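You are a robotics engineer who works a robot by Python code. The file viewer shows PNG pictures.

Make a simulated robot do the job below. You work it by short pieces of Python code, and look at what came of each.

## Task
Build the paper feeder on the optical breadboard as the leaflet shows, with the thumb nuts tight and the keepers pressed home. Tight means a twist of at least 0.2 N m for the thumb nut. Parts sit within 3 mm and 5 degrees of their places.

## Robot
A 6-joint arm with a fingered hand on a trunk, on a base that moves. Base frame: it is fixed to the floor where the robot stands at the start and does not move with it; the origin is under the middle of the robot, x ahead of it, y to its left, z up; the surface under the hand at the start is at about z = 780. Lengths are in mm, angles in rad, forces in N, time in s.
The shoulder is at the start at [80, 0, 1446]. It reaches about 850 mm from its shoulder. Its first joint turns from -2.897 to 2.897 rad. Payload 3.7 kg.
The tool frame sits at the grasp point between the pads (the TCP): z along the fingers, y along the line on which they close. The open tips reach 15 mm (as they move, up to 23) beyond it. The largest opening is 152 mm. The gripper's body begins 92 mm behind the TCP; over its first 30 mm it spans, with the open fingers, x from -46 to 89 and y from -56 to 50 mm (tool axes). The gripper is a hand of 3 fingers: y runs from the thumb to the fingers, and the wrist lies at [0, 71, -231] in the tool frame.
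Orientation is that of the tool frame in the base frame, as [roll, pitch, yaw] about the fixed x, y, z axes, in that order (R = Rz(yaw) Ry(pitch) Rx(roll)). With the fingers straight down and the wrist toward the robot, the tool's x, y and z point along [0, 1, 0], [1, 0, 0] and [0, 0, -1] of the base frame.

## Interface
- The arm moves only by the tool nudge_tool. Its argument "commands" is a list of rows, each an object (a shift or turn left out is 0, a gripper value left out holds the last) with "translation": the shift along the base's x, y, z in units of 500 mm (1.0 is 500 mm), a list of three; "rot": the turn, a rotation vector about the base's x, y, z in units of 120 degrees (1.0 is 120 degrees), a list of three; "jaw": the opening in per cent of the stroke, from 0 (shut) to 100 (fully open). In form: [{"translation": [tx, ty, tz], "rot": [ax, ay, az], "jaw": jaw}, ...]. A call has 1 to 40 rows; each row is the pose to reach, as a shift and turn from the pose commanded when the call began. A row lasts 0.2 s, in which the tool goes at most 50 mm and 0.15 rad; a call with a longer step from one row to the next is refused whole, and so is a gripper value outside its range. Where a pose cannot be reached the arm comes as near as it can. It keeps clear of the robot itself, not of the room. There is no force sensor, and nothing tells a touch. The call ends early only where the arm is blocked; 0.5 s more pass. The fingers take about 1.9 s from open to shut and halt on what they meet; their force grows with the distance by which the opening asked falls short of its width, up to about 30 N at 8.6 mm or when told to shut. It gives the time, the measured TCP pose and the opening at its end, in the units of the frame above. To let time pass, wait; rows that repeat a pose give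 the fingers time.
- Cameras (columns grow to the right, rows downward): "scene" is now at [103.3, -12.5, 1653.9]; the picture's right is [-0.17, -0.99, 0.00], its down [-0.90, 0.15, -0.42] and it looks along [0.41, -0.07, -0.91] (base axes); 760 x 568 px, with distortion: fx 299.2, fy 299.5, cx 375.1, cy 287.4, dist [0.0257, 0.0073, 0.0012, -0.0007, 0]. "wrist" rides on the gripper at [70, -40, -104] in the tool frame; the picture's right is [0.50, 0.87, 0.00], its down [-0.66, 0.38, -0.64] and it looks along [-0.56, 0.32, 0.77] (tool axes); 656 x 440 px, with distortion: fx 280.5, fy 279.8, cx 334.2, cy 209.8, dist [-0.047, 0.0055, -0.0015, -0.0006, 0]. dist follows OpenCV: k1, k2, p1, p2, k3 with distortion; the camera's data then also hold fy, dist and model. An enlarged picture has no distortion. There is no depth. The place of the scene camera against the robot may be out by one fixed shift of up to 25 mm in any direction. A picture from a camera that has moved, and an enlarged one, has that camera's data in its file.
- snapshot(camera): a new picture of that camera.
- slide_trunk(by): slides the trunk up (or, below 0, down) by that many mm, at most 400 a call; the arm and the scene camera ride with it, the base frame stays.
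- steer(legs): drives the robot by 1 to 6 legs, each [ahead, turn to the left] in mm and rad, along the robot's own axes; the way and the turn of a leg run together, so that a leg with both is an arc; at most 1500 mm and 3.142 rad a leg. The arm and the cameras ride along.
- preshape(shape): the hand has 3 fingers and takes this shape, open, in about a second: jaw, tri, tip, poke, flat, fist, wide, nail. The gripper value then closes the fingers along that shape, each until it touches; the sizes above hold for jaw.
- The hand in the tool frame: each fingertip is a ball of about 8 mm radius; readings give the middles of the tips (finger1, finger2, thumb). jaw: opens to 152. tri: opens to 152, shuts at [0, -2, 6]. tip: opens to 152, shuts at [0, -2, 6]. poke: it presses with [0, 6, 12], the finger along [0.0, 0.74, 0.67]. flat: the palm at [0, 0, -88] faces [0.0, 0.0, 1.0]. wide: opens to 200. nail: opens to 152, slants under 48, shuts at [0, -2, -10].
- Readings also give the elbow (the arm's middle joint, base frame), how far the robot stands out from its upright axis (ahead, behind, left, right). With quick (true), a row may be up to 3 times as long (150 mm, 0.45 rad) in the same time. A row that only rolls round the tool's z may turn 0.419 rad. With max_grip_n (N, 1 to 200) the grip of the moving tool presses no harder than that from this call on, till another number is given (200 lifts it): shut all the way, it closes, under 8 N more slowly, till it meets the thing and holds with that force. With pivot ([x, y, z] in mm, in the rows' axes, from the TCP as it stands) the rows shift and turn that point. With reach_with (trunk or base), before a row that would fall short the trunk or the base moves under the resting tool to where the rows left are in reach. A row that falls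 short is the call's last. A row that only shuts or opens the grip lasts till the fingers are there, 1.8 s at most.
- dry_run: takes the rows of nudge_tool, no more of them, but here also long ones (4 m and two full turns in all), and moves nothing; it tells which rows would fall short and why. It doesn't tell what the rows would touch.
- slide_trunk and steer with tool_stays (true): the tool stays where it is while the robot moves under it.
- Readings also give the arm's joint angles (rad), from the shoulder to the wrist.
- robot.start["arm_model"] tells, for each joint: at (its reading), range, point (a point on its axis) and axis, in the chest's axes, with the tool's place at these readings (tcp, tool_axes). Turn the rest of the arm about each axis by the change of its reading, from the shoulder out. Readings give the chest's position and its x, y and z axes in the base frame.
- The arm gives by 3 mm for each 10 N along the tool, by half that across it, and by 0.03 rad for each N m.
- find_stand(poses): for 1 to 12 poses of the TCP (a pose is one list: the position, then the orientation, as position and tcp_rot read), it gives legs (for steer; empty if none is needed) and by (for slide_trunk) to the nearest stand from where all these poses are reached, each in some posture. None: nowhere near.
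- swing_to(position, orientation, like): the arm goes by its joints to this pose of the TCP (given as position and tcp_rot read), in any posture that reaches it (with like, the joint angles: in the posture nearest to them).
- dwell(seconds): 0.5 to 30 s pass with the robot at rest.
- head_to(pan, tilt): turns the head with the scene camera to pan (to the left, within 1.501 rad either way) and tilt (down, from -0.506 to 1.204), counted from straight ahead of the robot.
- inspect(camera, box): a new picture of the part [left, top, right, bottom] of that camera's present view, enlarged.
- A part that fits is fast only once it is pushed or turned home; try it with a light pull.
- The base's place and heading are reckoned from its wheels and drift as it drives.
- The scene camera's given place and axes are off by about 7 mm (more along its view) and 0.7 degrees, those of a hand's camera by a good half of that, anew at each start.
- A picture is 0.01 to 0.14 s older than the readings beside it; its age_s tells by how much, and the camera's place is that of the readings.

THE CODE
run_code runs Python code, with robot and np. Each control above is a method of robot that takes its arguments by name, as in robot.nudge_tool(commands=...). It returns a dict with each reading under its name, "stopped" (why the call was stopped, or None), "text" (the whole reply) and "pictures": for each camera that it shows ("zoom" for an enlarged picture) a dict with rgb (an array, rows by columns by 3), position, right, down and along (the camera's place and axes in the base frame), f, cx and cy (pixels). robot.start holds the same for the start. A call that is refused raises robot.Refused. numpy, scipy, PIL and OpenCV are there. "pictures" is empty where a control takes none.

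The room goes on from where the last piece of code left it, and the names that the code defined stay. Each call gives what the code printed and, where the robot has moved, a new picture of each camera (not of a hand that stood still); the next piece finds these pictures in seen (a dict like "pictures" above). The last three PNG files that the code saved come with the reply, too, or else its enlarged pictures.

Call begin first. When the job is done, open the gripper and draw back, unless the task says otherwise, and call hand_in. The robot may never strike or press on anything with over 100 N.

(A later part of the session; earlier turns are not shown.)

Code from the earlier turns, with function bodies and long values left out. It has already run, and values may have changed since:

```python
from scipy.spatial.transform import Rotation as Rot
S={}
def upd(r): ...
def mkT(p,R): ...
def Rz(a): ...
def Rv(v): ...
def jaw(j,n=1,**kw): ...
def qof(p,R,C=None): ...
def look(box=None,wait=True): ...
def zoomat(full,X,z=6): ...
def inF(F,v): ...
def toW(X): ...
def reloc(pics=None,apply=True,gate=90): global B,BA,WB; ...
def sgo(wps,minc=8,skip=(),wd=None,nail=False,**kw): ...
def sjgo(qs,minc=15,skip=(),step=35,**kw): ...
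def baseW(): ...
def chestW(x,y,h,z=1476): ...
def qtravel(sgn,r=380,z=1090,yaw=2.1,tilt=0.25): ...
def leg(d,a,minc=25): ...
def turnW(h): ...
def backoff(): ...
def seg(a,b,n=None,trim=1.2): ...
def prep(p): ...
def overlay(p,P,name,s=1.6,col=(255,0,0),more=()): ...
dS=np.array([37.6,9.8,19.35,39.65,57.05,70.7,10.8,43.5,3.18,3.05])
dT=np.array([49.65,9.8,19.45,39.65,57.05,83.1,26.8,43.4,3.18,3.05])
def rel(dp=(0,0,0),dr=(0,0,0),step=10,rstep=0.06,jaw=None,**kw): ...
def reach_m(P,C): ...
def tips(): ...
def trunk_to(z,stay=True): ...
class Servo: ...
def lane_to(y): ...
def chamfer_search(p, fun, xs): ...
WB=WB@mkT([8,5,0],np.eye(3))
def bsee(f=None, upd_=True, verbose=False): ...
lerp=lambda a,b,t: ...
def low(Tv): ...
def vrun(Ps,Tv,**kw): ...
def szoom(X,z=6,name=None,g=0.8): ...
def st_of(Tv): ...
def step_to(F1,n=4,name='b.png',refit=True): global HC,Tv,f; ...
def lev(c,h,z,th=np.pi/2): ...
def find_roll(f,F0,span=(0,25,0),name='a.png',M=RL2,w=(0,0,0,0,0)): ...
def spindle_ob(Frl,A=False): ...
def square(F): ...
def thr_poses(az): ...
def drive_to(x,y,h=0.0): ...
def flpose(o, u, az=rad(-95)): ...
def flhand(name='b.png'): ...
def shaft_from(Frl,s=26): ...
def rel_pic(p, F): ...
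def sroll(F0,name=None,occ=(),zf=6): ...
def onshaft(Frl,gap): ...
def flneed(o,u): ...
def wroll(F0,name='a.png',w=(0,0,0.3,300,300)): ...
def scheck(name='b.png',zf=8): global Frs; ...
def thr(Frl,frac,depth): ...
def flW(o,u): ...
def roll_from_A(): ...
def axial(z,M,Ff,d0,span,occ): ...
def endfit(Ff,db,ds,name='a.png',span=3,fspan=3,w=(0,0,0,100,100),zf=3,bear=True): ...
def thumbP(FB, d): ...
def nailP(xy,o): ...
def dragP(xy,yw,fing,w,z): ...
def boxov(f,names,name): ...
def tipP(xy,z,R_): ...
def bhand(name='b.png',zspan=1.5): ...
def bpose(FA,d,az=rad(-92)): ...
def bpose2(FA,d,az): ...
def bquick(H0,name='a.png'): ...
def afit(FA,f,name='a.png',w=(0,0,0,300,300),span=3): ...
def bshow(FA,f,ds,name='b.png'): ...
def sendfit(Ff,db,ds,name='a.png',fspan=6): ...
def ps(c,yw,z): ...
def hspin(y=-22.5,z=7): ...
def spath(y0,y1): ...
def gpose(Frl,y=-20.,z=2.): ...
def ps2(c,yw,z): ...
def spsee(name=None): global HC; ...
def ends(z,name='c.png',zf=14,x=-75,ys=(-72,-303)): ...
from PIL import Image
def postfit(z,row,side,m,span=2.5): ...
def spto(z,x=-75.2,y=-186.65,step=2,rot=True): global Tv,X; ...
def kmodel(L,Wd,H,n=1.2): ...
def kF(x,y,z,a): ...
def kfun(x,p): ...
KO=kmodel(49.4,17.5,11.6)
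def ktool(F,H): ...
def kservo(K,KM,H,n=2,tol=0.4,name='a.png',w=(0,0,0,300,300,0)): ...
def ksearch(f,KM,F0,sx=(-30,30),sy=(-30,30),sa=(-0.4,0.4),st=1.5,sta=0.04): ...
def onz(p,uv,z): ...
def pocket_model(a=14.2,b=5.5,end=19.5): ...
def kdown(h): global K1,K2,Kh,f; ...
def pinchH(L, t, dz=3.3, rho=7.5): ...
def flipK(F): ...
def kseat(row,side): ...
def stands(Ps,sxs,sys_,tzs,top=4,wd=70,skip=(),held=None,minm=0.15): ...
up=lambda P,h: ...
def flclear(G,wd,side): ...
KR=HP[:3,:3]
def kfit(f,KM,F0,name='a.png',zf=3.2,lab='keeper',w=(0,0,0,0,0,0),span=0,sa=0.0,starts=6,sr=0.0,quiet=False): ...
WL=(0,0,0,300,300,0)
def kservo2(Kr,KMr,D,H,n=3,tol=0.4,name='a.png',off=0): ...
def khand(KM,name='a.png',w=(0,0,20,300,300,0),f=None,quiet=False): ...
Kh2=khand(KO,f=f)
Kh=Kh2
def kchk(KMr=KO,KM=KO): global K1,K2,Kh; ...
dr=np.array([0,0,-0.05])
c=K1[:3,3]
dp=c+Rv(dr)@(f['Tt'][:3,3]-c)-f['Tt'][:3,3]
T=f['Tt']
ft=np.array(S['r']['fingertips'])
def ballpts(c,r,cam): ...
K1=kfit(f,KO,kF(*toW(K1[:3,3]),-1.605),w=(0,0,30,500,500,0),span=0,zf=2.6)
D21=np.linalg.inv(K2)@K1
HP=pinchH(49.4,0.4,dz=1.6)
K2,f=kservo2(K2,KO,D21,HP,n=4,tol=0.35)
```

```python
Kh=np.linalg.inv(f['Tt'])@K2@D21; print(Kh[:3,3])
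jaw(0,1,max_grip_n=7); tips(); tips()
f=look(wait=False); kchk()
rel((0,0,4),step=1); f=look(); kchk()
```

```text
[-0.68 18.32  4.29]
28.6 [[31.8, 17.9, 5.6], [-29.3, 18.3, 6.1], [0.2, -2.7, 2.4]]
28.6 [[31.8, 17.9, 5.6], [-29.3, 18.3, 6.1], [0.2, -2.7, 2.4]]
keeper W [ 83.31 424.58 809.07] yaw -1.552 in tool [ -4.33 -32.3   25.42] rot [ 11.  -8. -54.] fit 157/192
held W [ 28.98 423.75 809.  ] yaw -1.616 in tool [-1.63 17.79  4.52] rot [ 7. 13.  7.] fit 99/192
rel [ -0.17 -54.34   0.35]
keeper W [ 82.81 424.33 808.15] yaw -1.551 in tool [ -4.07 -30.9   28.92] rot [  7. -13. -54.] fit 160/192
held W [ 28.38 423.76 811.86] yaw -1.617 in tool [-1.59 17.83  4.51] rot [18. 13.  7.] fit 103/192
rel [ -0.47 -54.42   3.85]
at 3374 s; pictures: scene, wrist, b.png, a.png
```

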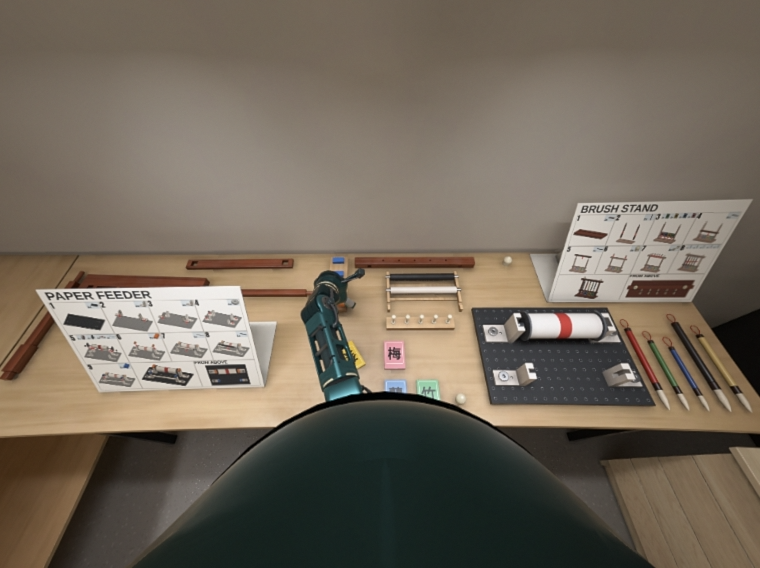

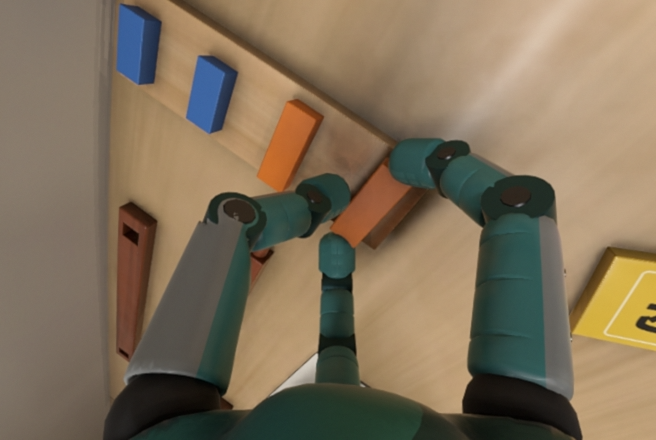

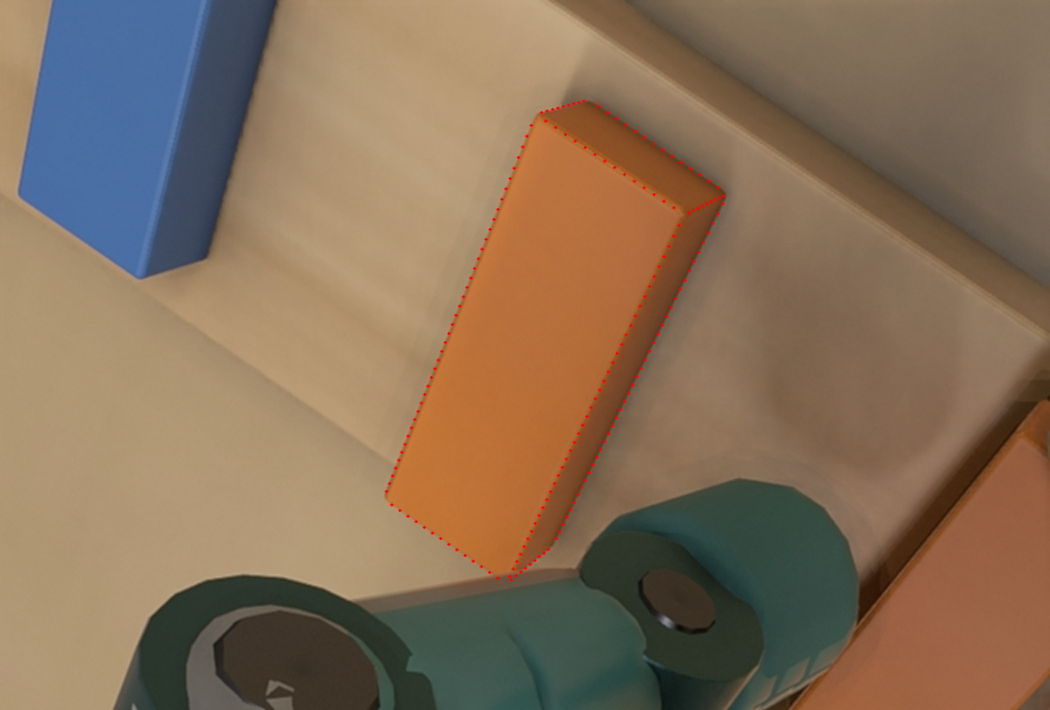

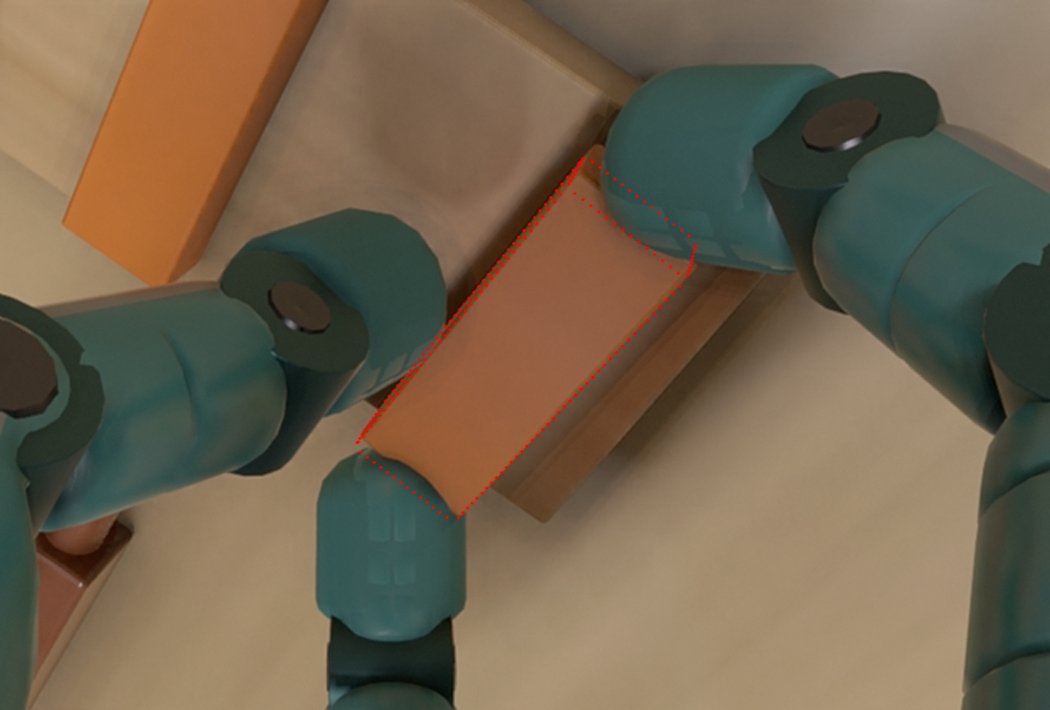

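```python
rel((0,0,12),step=2)
Kh=mkT([-0.3,17.9,4.4],Kh[:3,:3])
def kpic(): 
    f=look(wait=False); return robot.inspect(camera='wrist',box=[300,150,432,262])['pictures']['zoom']['rgb']
i0=kpic(); tips()
upd(robot.dwell(seconds=15)); i1=kpic(); tips()
Image.fromarray((255*(np.hstack([i0,i1])/255.)**0.7).astype(np.uint8)).save('c.png')
f=look(wait=False); F=kfit(f,KO,f['Tt']@Kh,span=1.2,zf=3.6,w=(0,0,20,300,300,0),lab='held'); Kh=np.linalg.inv(f['Tt'])@F
```

```text
28.6 [[31.8, 17.9, 5.6], [-29.3, 18.3, 6.1], [0.2, -2.7, 2.4]]
28.6 [[31.8, 17.9, 5.6], [-29.3, 18.3, 6.1], [0.2, -2.7, 2.4]]
held W [ 29.44 422.16 826.98] yaw -1.612 in tool [ 0.04 15.71  1.44] rot [-34.  13.   1.] fit 113/192
at 3396 s; pictures: scene, wrist, c.png, a.png
```

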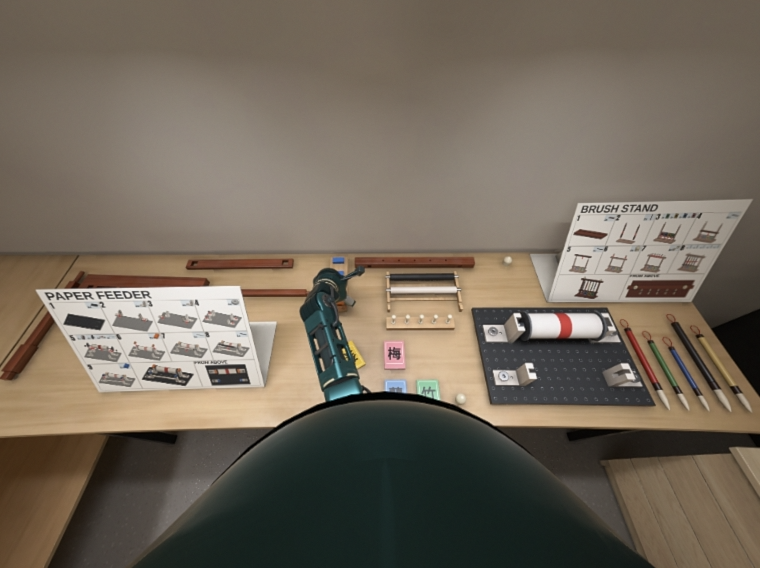

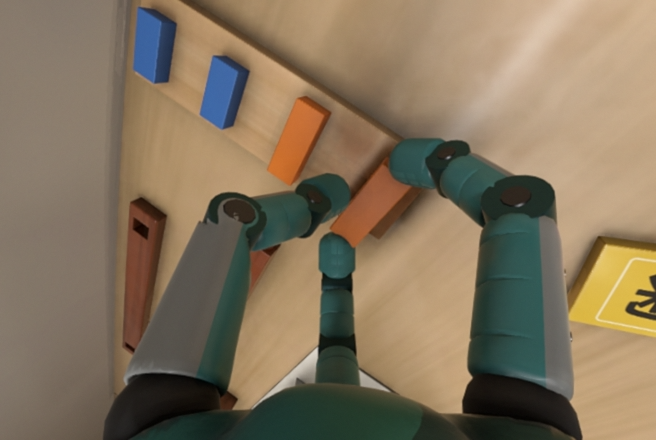

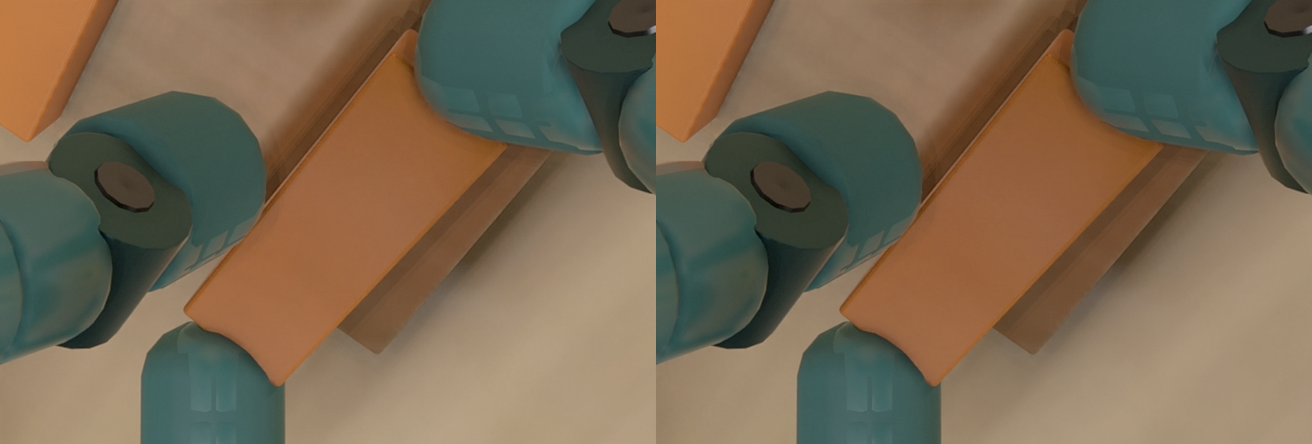

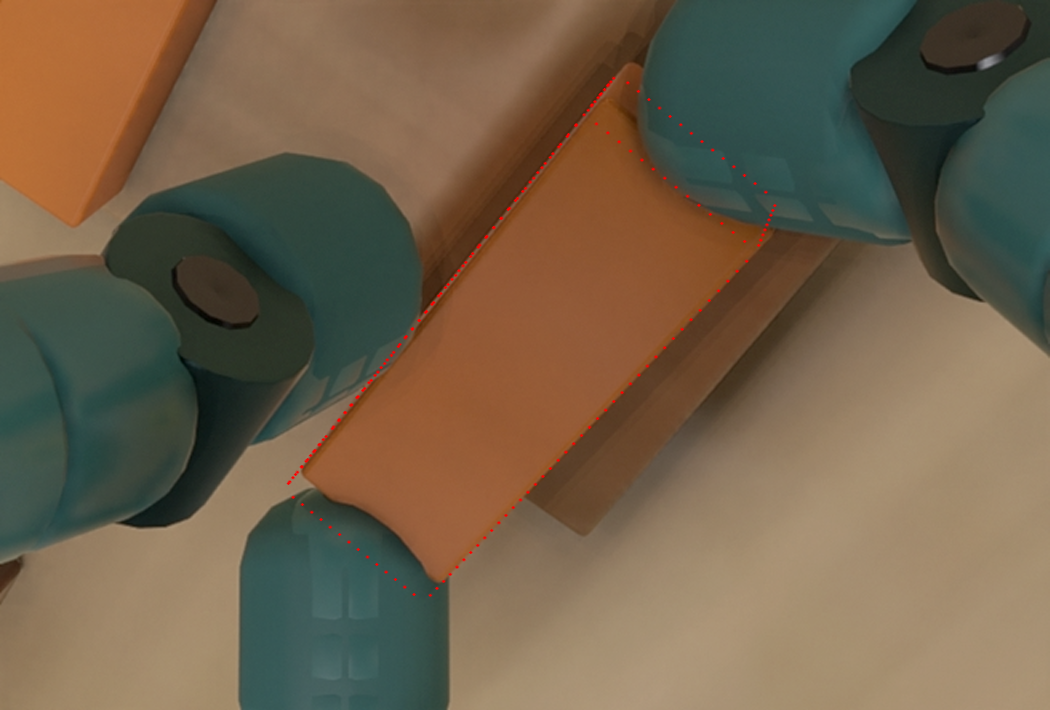

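```python
Kpre=mkT([-0.68,18.32,4.29],Rv(np.array([0,0,0.]))@KR)
def kplane(z,KM,H0,name='a.png',free=(0,1,5),span=2.0,L=49.4):
    # fit in the keeper's own plane; the ends count only near the corners
    F0=z['Tt']@H0; l=L/2-0.0; w=8.75; E=[seg((-l,s*w,0),(l,s*w,0),36,trim=1.5) for s in (1,-1)]
    for s in (1,-1):
        for t in (1,-1):
            if (s,t)!=(1,-1): E+=[seg((s*l,t*(w-0.4),0),(s*l,t*(w-2.4),0),8,trim=0)]
    E+=[seg((l,w-0.5,-11.6),(l,w-2.2,-11.6),6,trim=0)]
    P=np.vstack([e[0] for e in E]); Tn=np.vstack([e[1] for e in E]); one=np.ones(len(P),bool)
    def un(x): y=np.zeros(6); y[list(free)]=x; return F0@mkT(y[:3],Rv(y[3:]))
    fun=lambda x,p:(P@un(x)[:3,:3].T+un(x)[:3,3],Tn@un(x)[:3,:3].T,one)
    zz=dict(z); prep(zz); zz['teal']=zz['teal']*0
    g=np.arange(-span,span+.01,0.15); xs=[(a,b,c) for a in g for b in g for c in np.arange(-0.03,0.031,0.01)]
    x=np.array(xs[chamfer_search(zz,fun,xs).argmax()])
    q=dict(z); q['rgb']=(255*(z['rgb']/255.)**0.7).astype(np.uint8)
    if name: overlay(q,fun(x,z)[0],name)
    H=np.linalg.inv(z['Tt'])@un(x); print('in hand',H[:3,3],'shift',x.round(3).tolist()); return H
f=look(wait=False); z=zoomat(f,(f['Tt']@Kpre)[:3,3],3.8)
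Kh=kplane(z,KO,Kpre)
```

```text
in hand [ 0.47 17.54  4.62] shift [1.15, 0.85, -0.01]
at 3399 s; pictures: a.png
```

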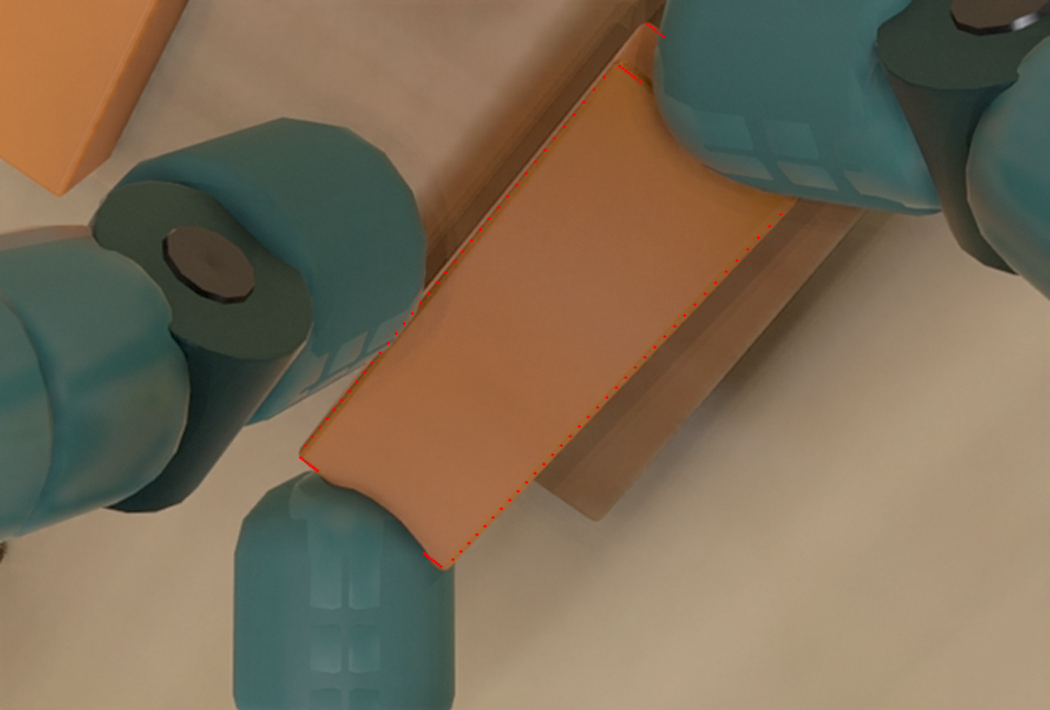

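```python
def kheld(H,L=49.4):
    pts=np.array([[x,y,z,4.5] for x in np.arange(-L/2+4,L/2-3.9,5) for y in (-4.5,4.5) for z in (-4.5,-7.5)]+[[x,0,-17,4.7] for x in np.arange(-L/2+16,L/2-15.9,4)],float)
    pts[:,:3]=pts[:,:3]@H[:3,:3].T+H[:3,3]; return pts
S['held']=kheld(Kh)
G=ktool(kseat(-75,'R'),Kh)
b=baseW(); print(b)
for tz in (1250,1300,1350,1390): print(tz,[round(float(reach_m(up(G,h),chestW(*b,tz))[0]),2) for h in (0,40,100)])
for sy in (240,200,160): print(sy,[round(float(reach_m(up(G,0),chestW(-538,sy,0,tz))[0]),2) for tz in (1250,1300,1350,1390)])
```

```text
[-538.11  299.71   -0.01]
1250 [-9.0, -9.0, 0.16]
1300 [-9.0, -9.0, -9.0]
1350 [-9.0, -9.0, -9.0]
1390 [-9.0, -9.0, -9.0]
240 [0.53, 0.33, -9.0, -9.0]
200 [0.71, 0.63, 0.41, 0.02]
160 [0.68, 0.81, 0.66, 0.46]
at 3399 s; pictures: none, as the robot has not moved
```

```python
sgo([(S['p']+[0,0,70],S['R'])],minc=0,skip=('krack',),step=15)
trunk_to(1476,False); sjgo([qtravel(1)],step=20)
i2=kpic()
backoff(); lane_to(130); turnW(0); reloc(); b=baseW(); leg(-560-b[0],0); reloc(); print(baseW())
i3=kpic(); Image.fromarray((255*(np.hstack([i2,i3])/255.)**0.7).astype(np.uint8)).save('c.png')
f=look(wait=False); z=zoomat(f,(f['Tt']@Kpre)[:3,3],3.8); Kh2=kplane(z,KO,Kh,span=1.2)
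```

```text
clear: table 33(held@0)
clear: 
reloc: 375 of 1930, turn 0.0106, shift [ 5.54 11.22] at [-53.  48.] spread [158. 440.]
reloc: 434 of 2172, turn 0.0015, shift [-2.06  1.13] at [-31.  81.] spread [153. 496.]
[-558.5   135.08    0.05]
in hand [ 0.47 17.26  4.74] shift [-0.0, 0.3, 0.01]
at 3430 s; pictures: scene, wrist, c.png, a.png
```

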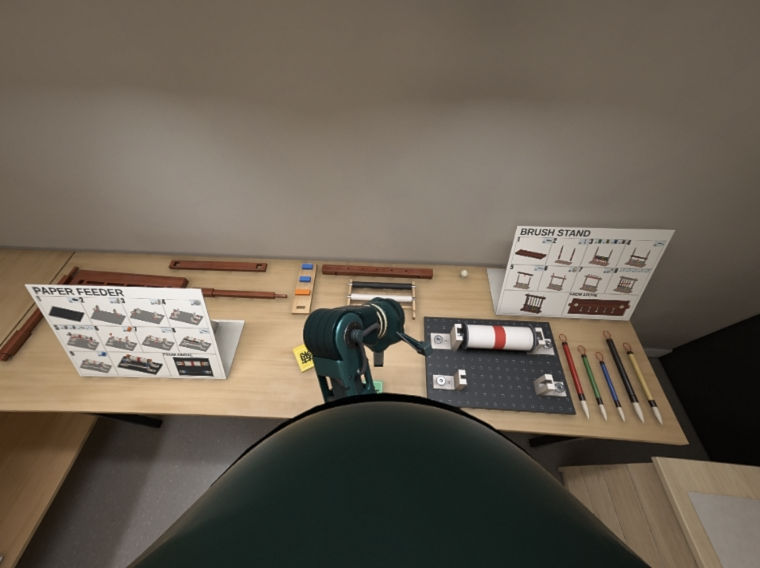

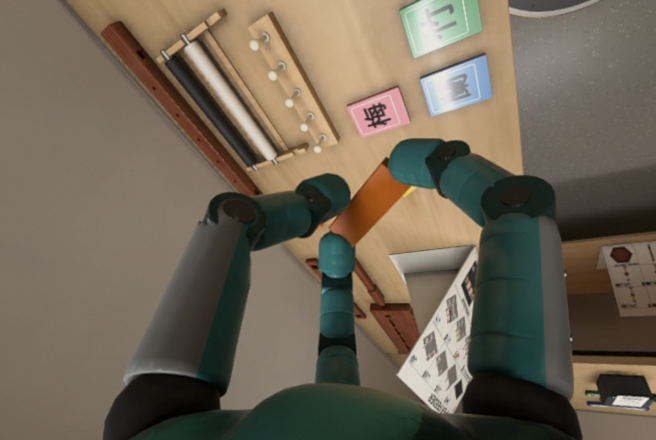

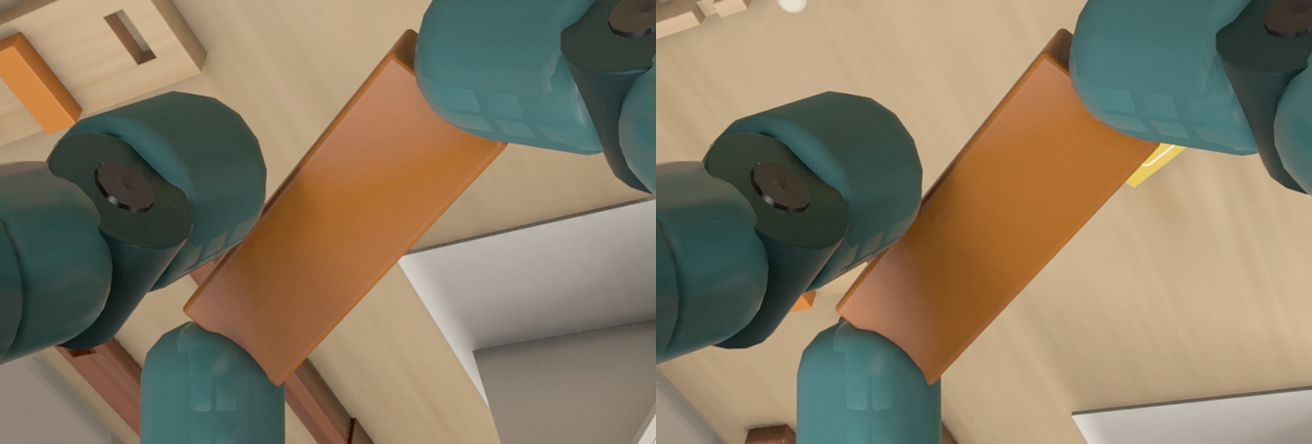

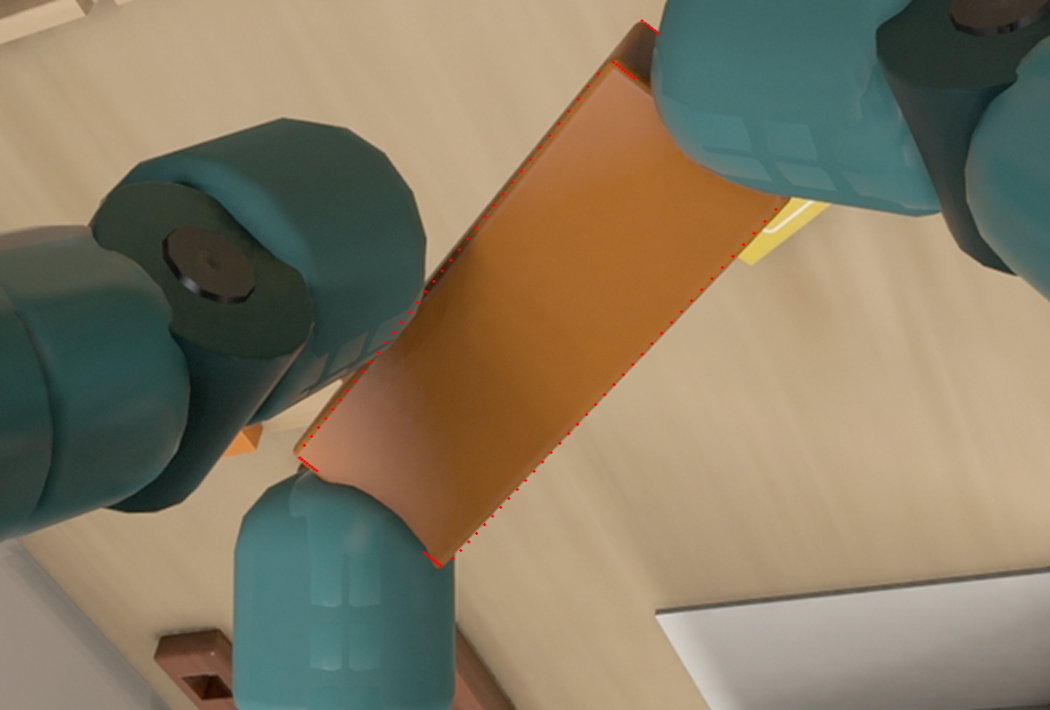

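```python
Kh=Kh2; S['held']=kheld(Kh)
Ks=kseat(-75,'R'); G=ktool(Ks,Kh)
trunk_to(1330,False)
Pv=(G[0]+WB[:3,:3]@[-10,-32,38],G[1]); print(reach_m(Pv,S['C'])[0],reach_m(G,S['C'])[0])
sjgo([qof(*up(Pv,60))],step=20); sgo([Pv],minc=8,step=15)
Tv,f=bsee(verbose=True)
def ptop(d):
    W,t,e,a,b,H,sw,sb=d[:8]; h=W/2; c=(a+b)/2; E=[]   # in the seated keeper's frame: y toward the outer side
    y=lambda v: c-v; z=-11.9
    for s in (1,-1):
        E+=[seg((s*h,y(a),z),(s*h,y(b),z),14),seg((s*h,y(b),z),(s*sw/2,y(b),z),10),seg((s*sw/2,y(sb),z),(s*sw/2,y(b),z),12),seg((s*h,y(a),z),(s*h,y(a),z-40),25),seg((s*h,y(b),z),(s*h,y(b),z-40),25)]
    E+=[seg((h,y(a),z),(-h,y(a),z),36),seg((sw/2,y(sb),z),(-sw/2,y(sb),z),20)]
    return np.vstack([x[0] for x in E]),np.vstack([x[1] for x in E]),[((-h,y(b),z-80),(h,y(a),z))]
PTT=ptop(dT); PTS=ptop(dS)
Dv=f['Tt']@np.linalg.inv(Tv)
Kpost=kfit(f,PTT,Dv@Ks,w=(0,0,0,300,300,0),span=1.2,lab='post',zf=3.0); Ksv=np.linalg.inv(Dv)@Kpost; print((np.linalg.inv(Ks)@Ksv).round(4))
```

```text
0.7359322527093025 0.7012744195746273
clear: flA 29(held@25), roll 36(held@26)
clear: TR 36(held@3)
board: n 35 rms 0.11 shift [ 0.39 -2.    0.14] rot [1.65 1.21 0.57]
post W [ -73.75 -303.33  892.57] yaw 3.131 in tool [-10.34  62.26  30.37] rot [-2.  1.  2.] fit 111/203
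[[ 1.    0.01 -0.   -0.43]
 [-0.01  1.   -0.   -0.37]
 [ 0.    0.    1.   -0.83]
 [ 0.    0.    0.    1.  ]]
at 3445 s; pictures: scene, wrist, a.png
```

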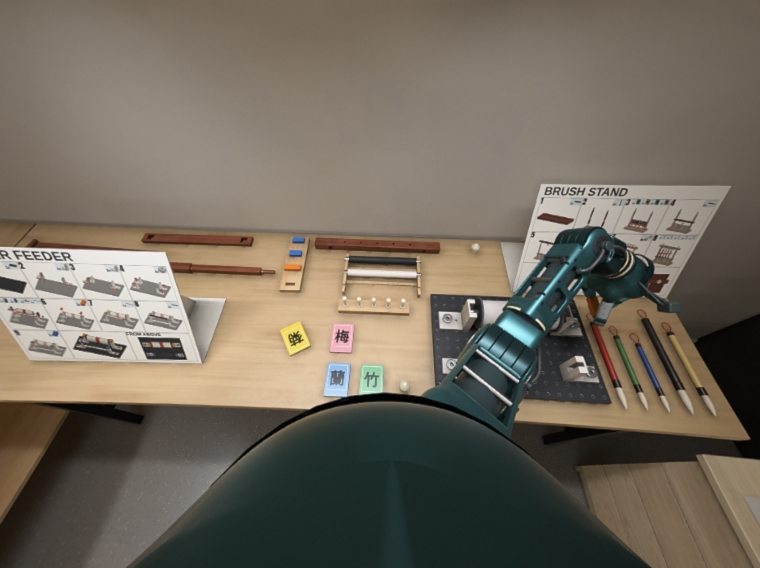

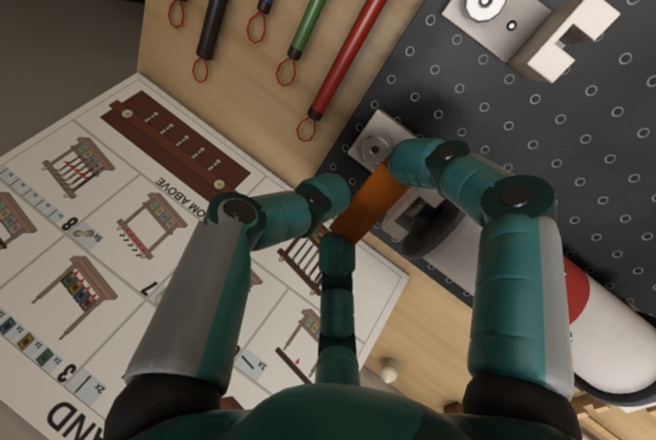

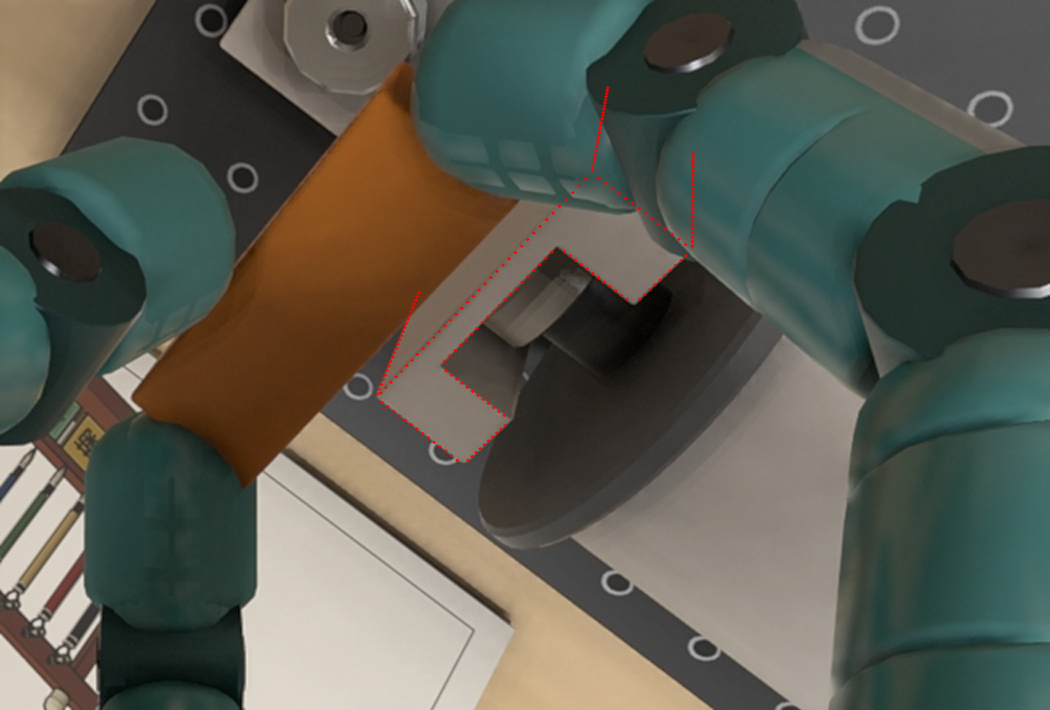

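```python
Ks=kseat(-75,'R')@mkT([0.0,-0.15,0],Rz(-0.006))
def ksee(name=None,L=49.4,span=0.9):
    global Tv,f,Kh
    Tv,f=bsee(); z=zoomat(f,(f['Tt']@Kpre)[:3,3],3.8)
    import io,contextlib
    with contextlib.redirect_stdout(io.StringIO()): H=kplane(z,KO,Kh,name=name,span=span,L=L)
    d=(np.linalg.inv(Kh)@H)[:3,3]; E=np.linalg.inv(Ks)@Tv@H
    print('keeper vs seat',E[:3,3].round(2).tolist(),'rot',(Rot.from_matrix(E[:3,:3]).as_rotvec()*1000).round().tolist(),'in-hand change',d.round(2).tolist()); return H
def kneed(H,off):
    T=Ks@mkT(off,np.eye(3))@np.linalg.inv(H); return T[:3,3]-Tv[:3,3],Rot.from_matrix(T[:3,:3]@Tv[:3,:3].T).as_rotvec()
dp,dr=kneed(Kh,[0,-1.3,38]); rel(dp,dr,step=8)
H=ksee(); dp,dr=kneed(H,[0,-1.3,14]); rel(dp,dr,step=6)
H=ksee('a.png')
```

```text
keeper vs seat [-0.15, -0.97, 37.2] rot [-5.0, -2.0, -13.0] in-hand change [-0.0, 0.15, -0.0]
keeper vs seat [0.11, -1.9, 13.72] rot [3.0, 5.0, 2.0] in-hand change [-0.0, 0.15, 0.0]
at 3455 s; pictures: scene, wrist, a.png
```

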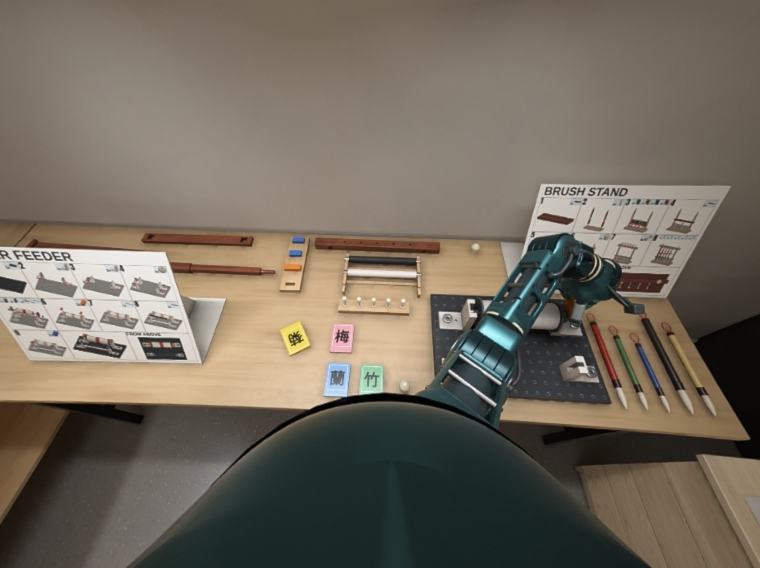

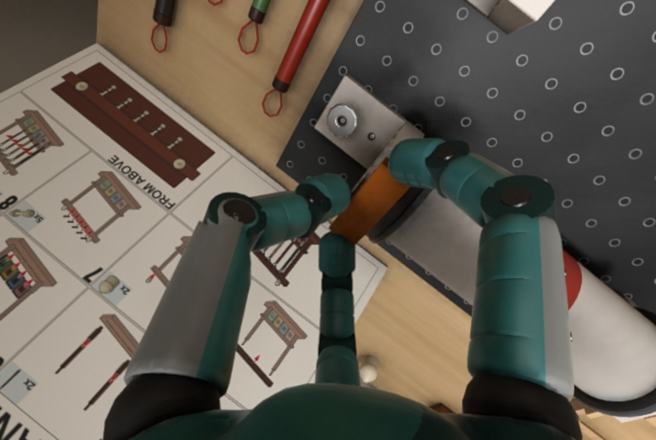

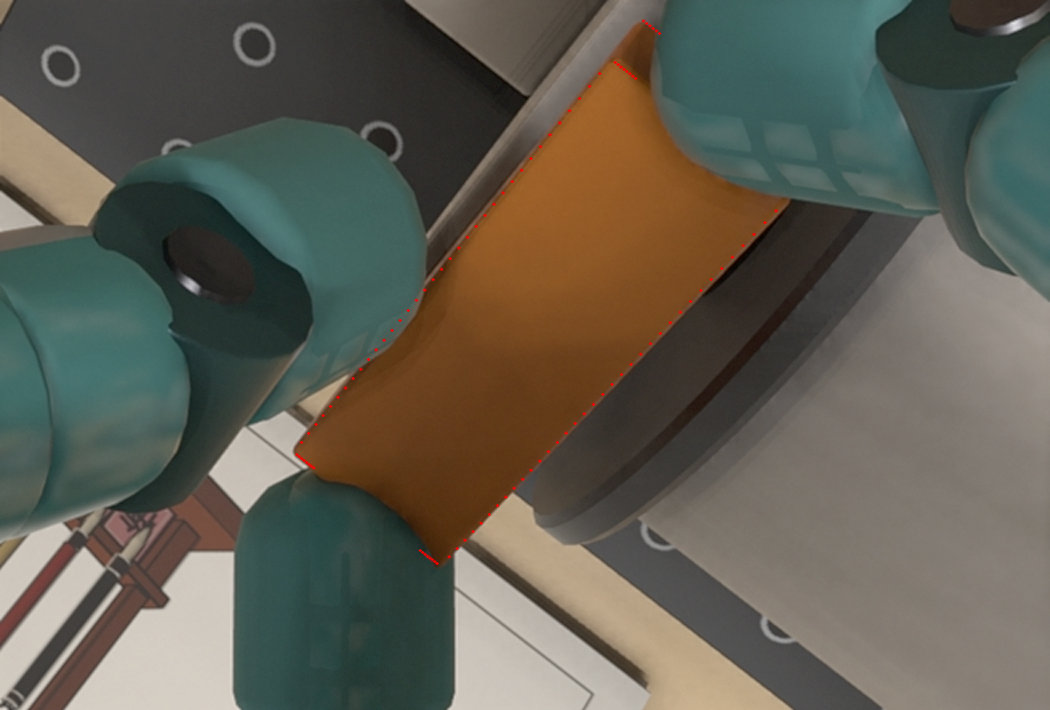

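```python
sz=szoom(Ks[:3,3],14,'c.png',g=0.7)
```

```text
at 3457 s; pictures: c.png
```

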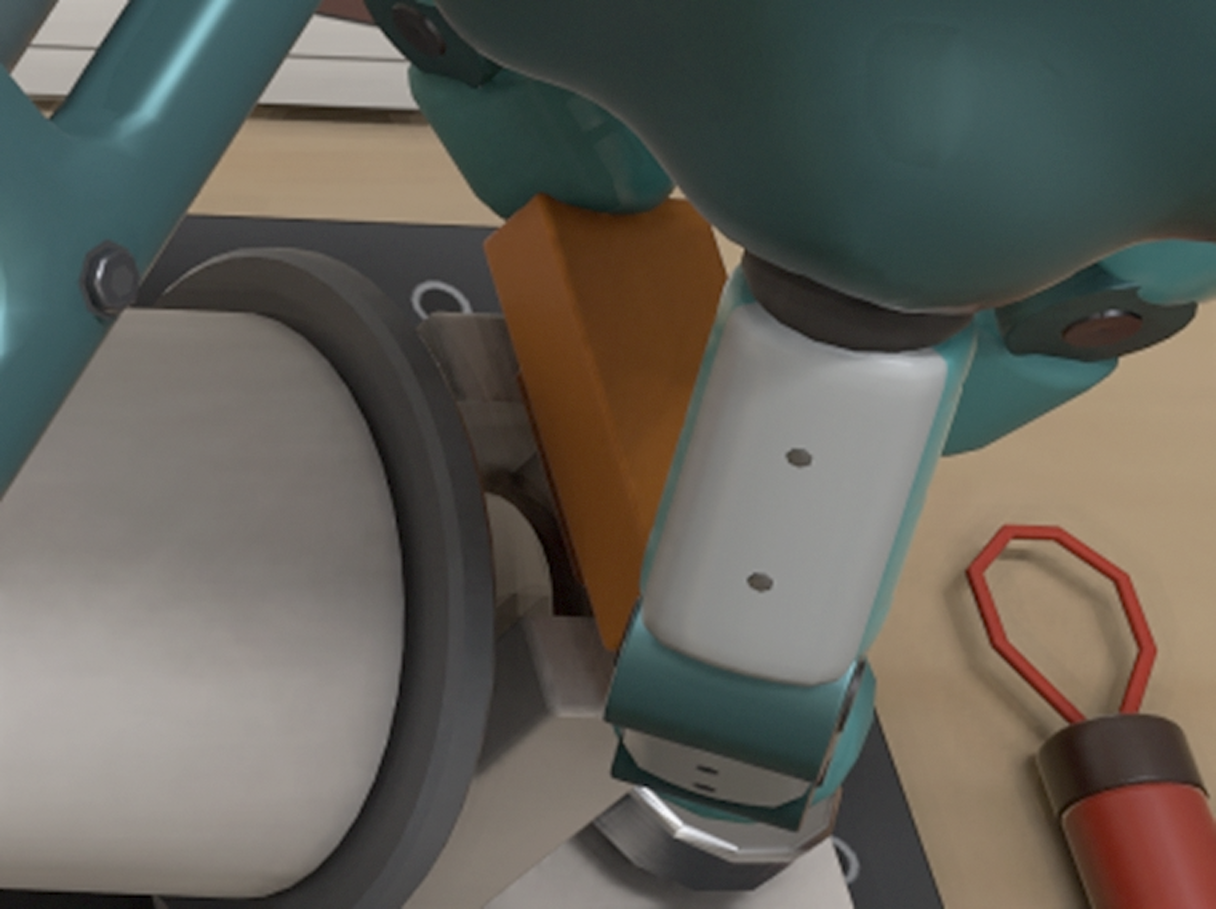

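```python
sv=Servo()
for i in range(4):
    dp,dr=kneed(H,[0,-1.2,9.8]); sv.see(dp,dr*0)
    if i and abs(dp@Ks[:3,0])<0.25 and abs(dp@Ks[:3,1])<0.7 and abs(dp[2])<1: break
    sv.move(step=2); H=ksee()
```

```text
keeper vs seat [-0.18, -1.12, 8.9] rot [3.0, 4.0, 2.0] in-hand change [0.0, 0.15, -0.0]
at 3462 s; pictures: scene, wrist, 4014_zoom.png
```

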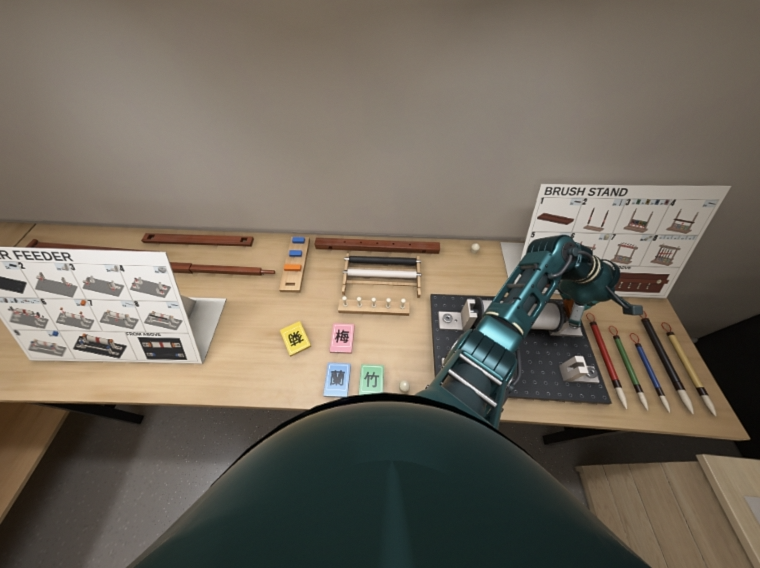

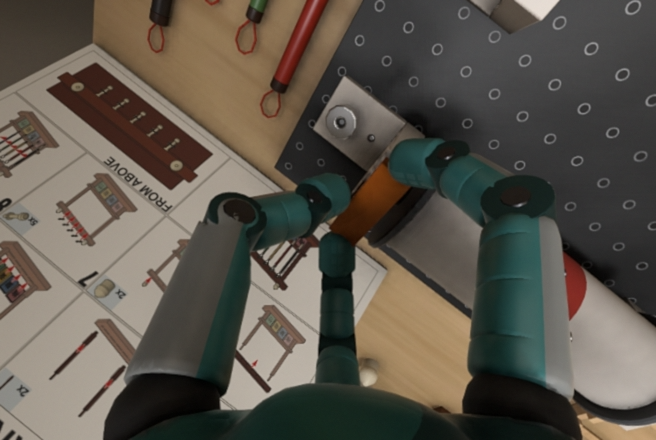

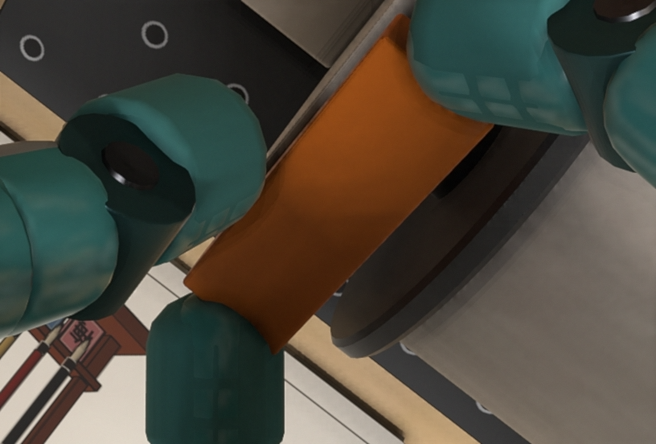

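```python
dp,dr=kneed(H,[0,-1.1,5.5]); rel(dp,step=1); H=ksee('a.png'); sz=szoom(Ks[:3,3],14,'c.png',g=0.7); print(S['r']['fingertips'])
```

```text
keeper vs seat [0.18, -0.5, 6.52] rot [3.0, 4.0, 2.0] in-hand change [0.0, 0.15, 0.0]
[[30.9, 18.2, 5.1], [-30.4, 17.0, 5.9], [0.2, -2.7, 2.4]]
at 3469 s; pictures: scene, wrist, a.png, c.png
```

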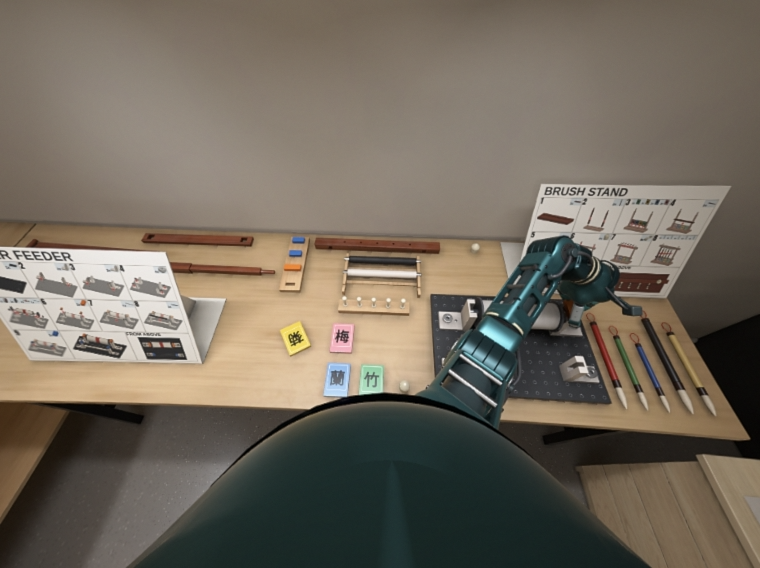

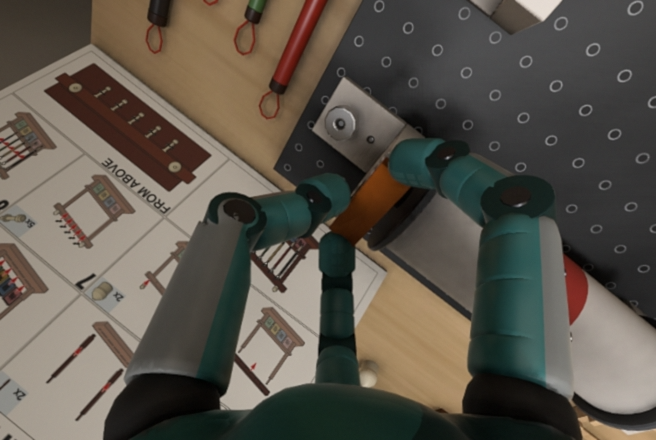

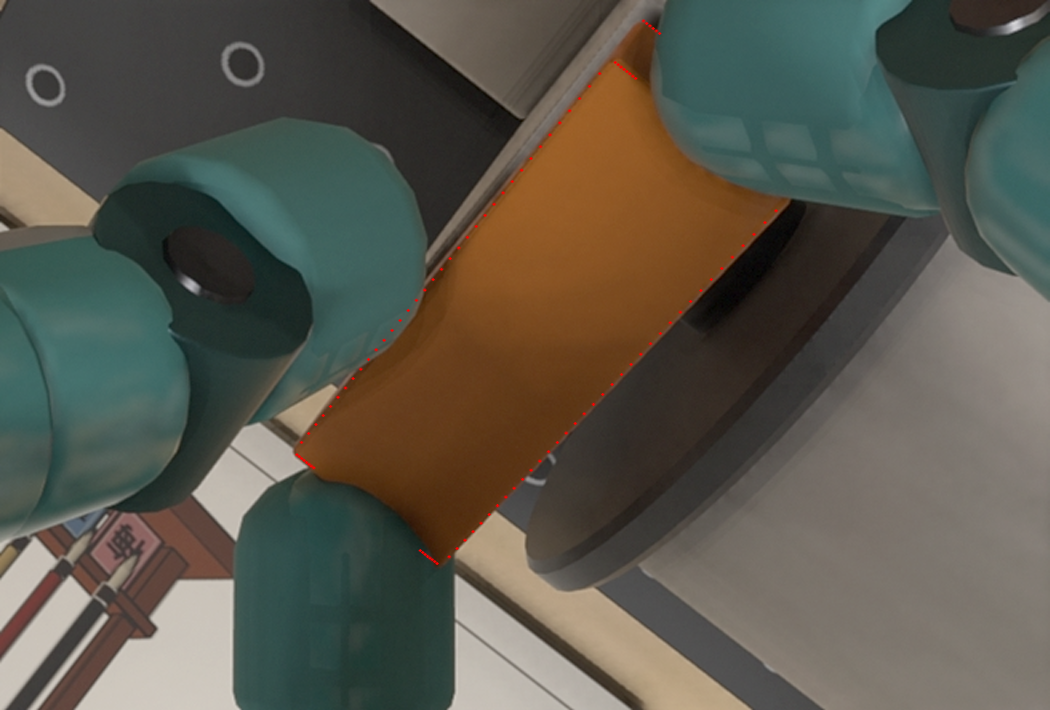

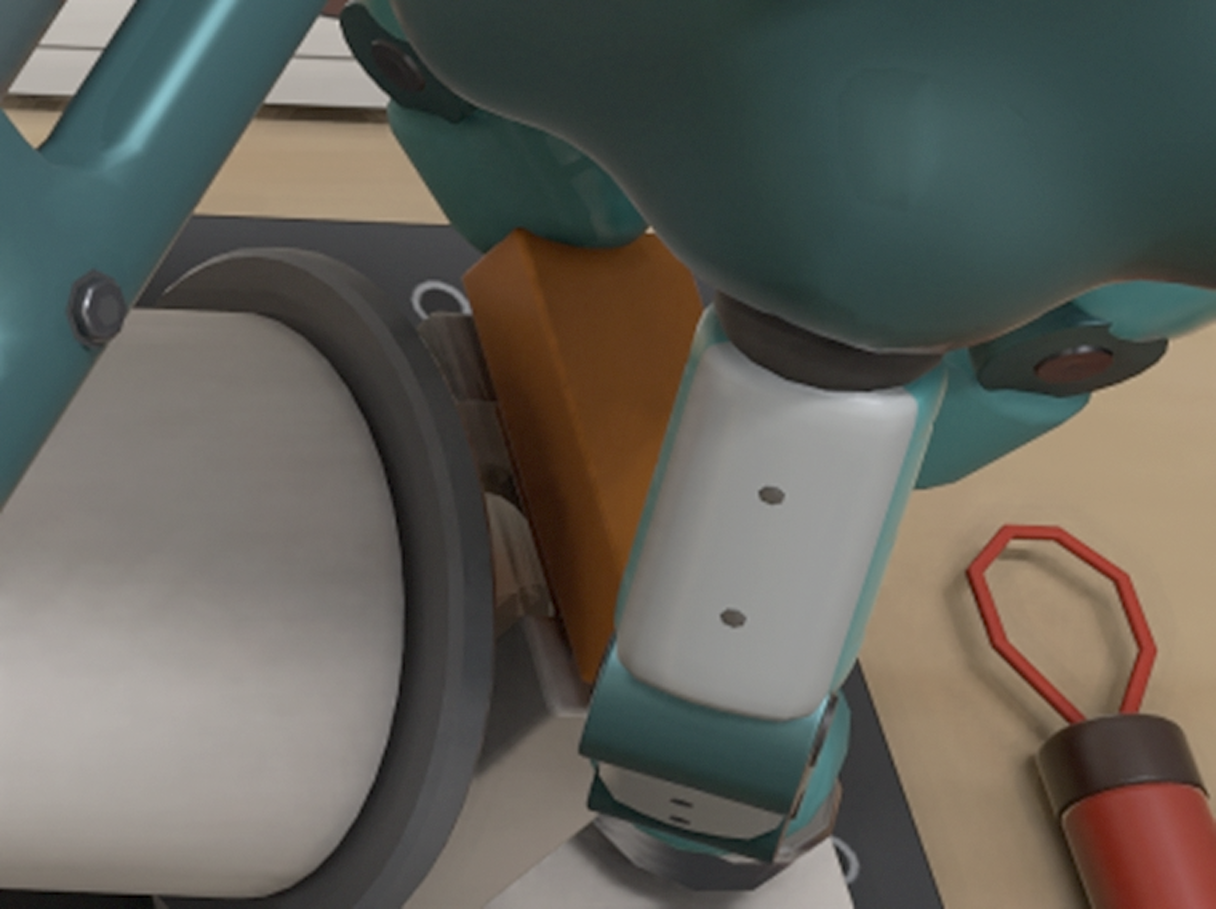

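```python
dp,dr=kneed(H,[0,-0.6,3.3]); rel(dp,step=1); H=ksee('a.png'); sz=szoom(Ks[:3,3],14,'c.png',g=0.7); print(S['r']['fingertips'])
```

```text
keeper vs seat [-0.08, -0.0, 3.34] rot [3.0, 2.0, -7.0] in-hand change [0.3, 0.15, 0.0]
[[30.9, 18.2, 5.1], [-30.4, 17.0, 5.9], [0.2, -2.7, 2.4]]
at 3475 s; pictures: scene, wrist, a.png, c.png
```

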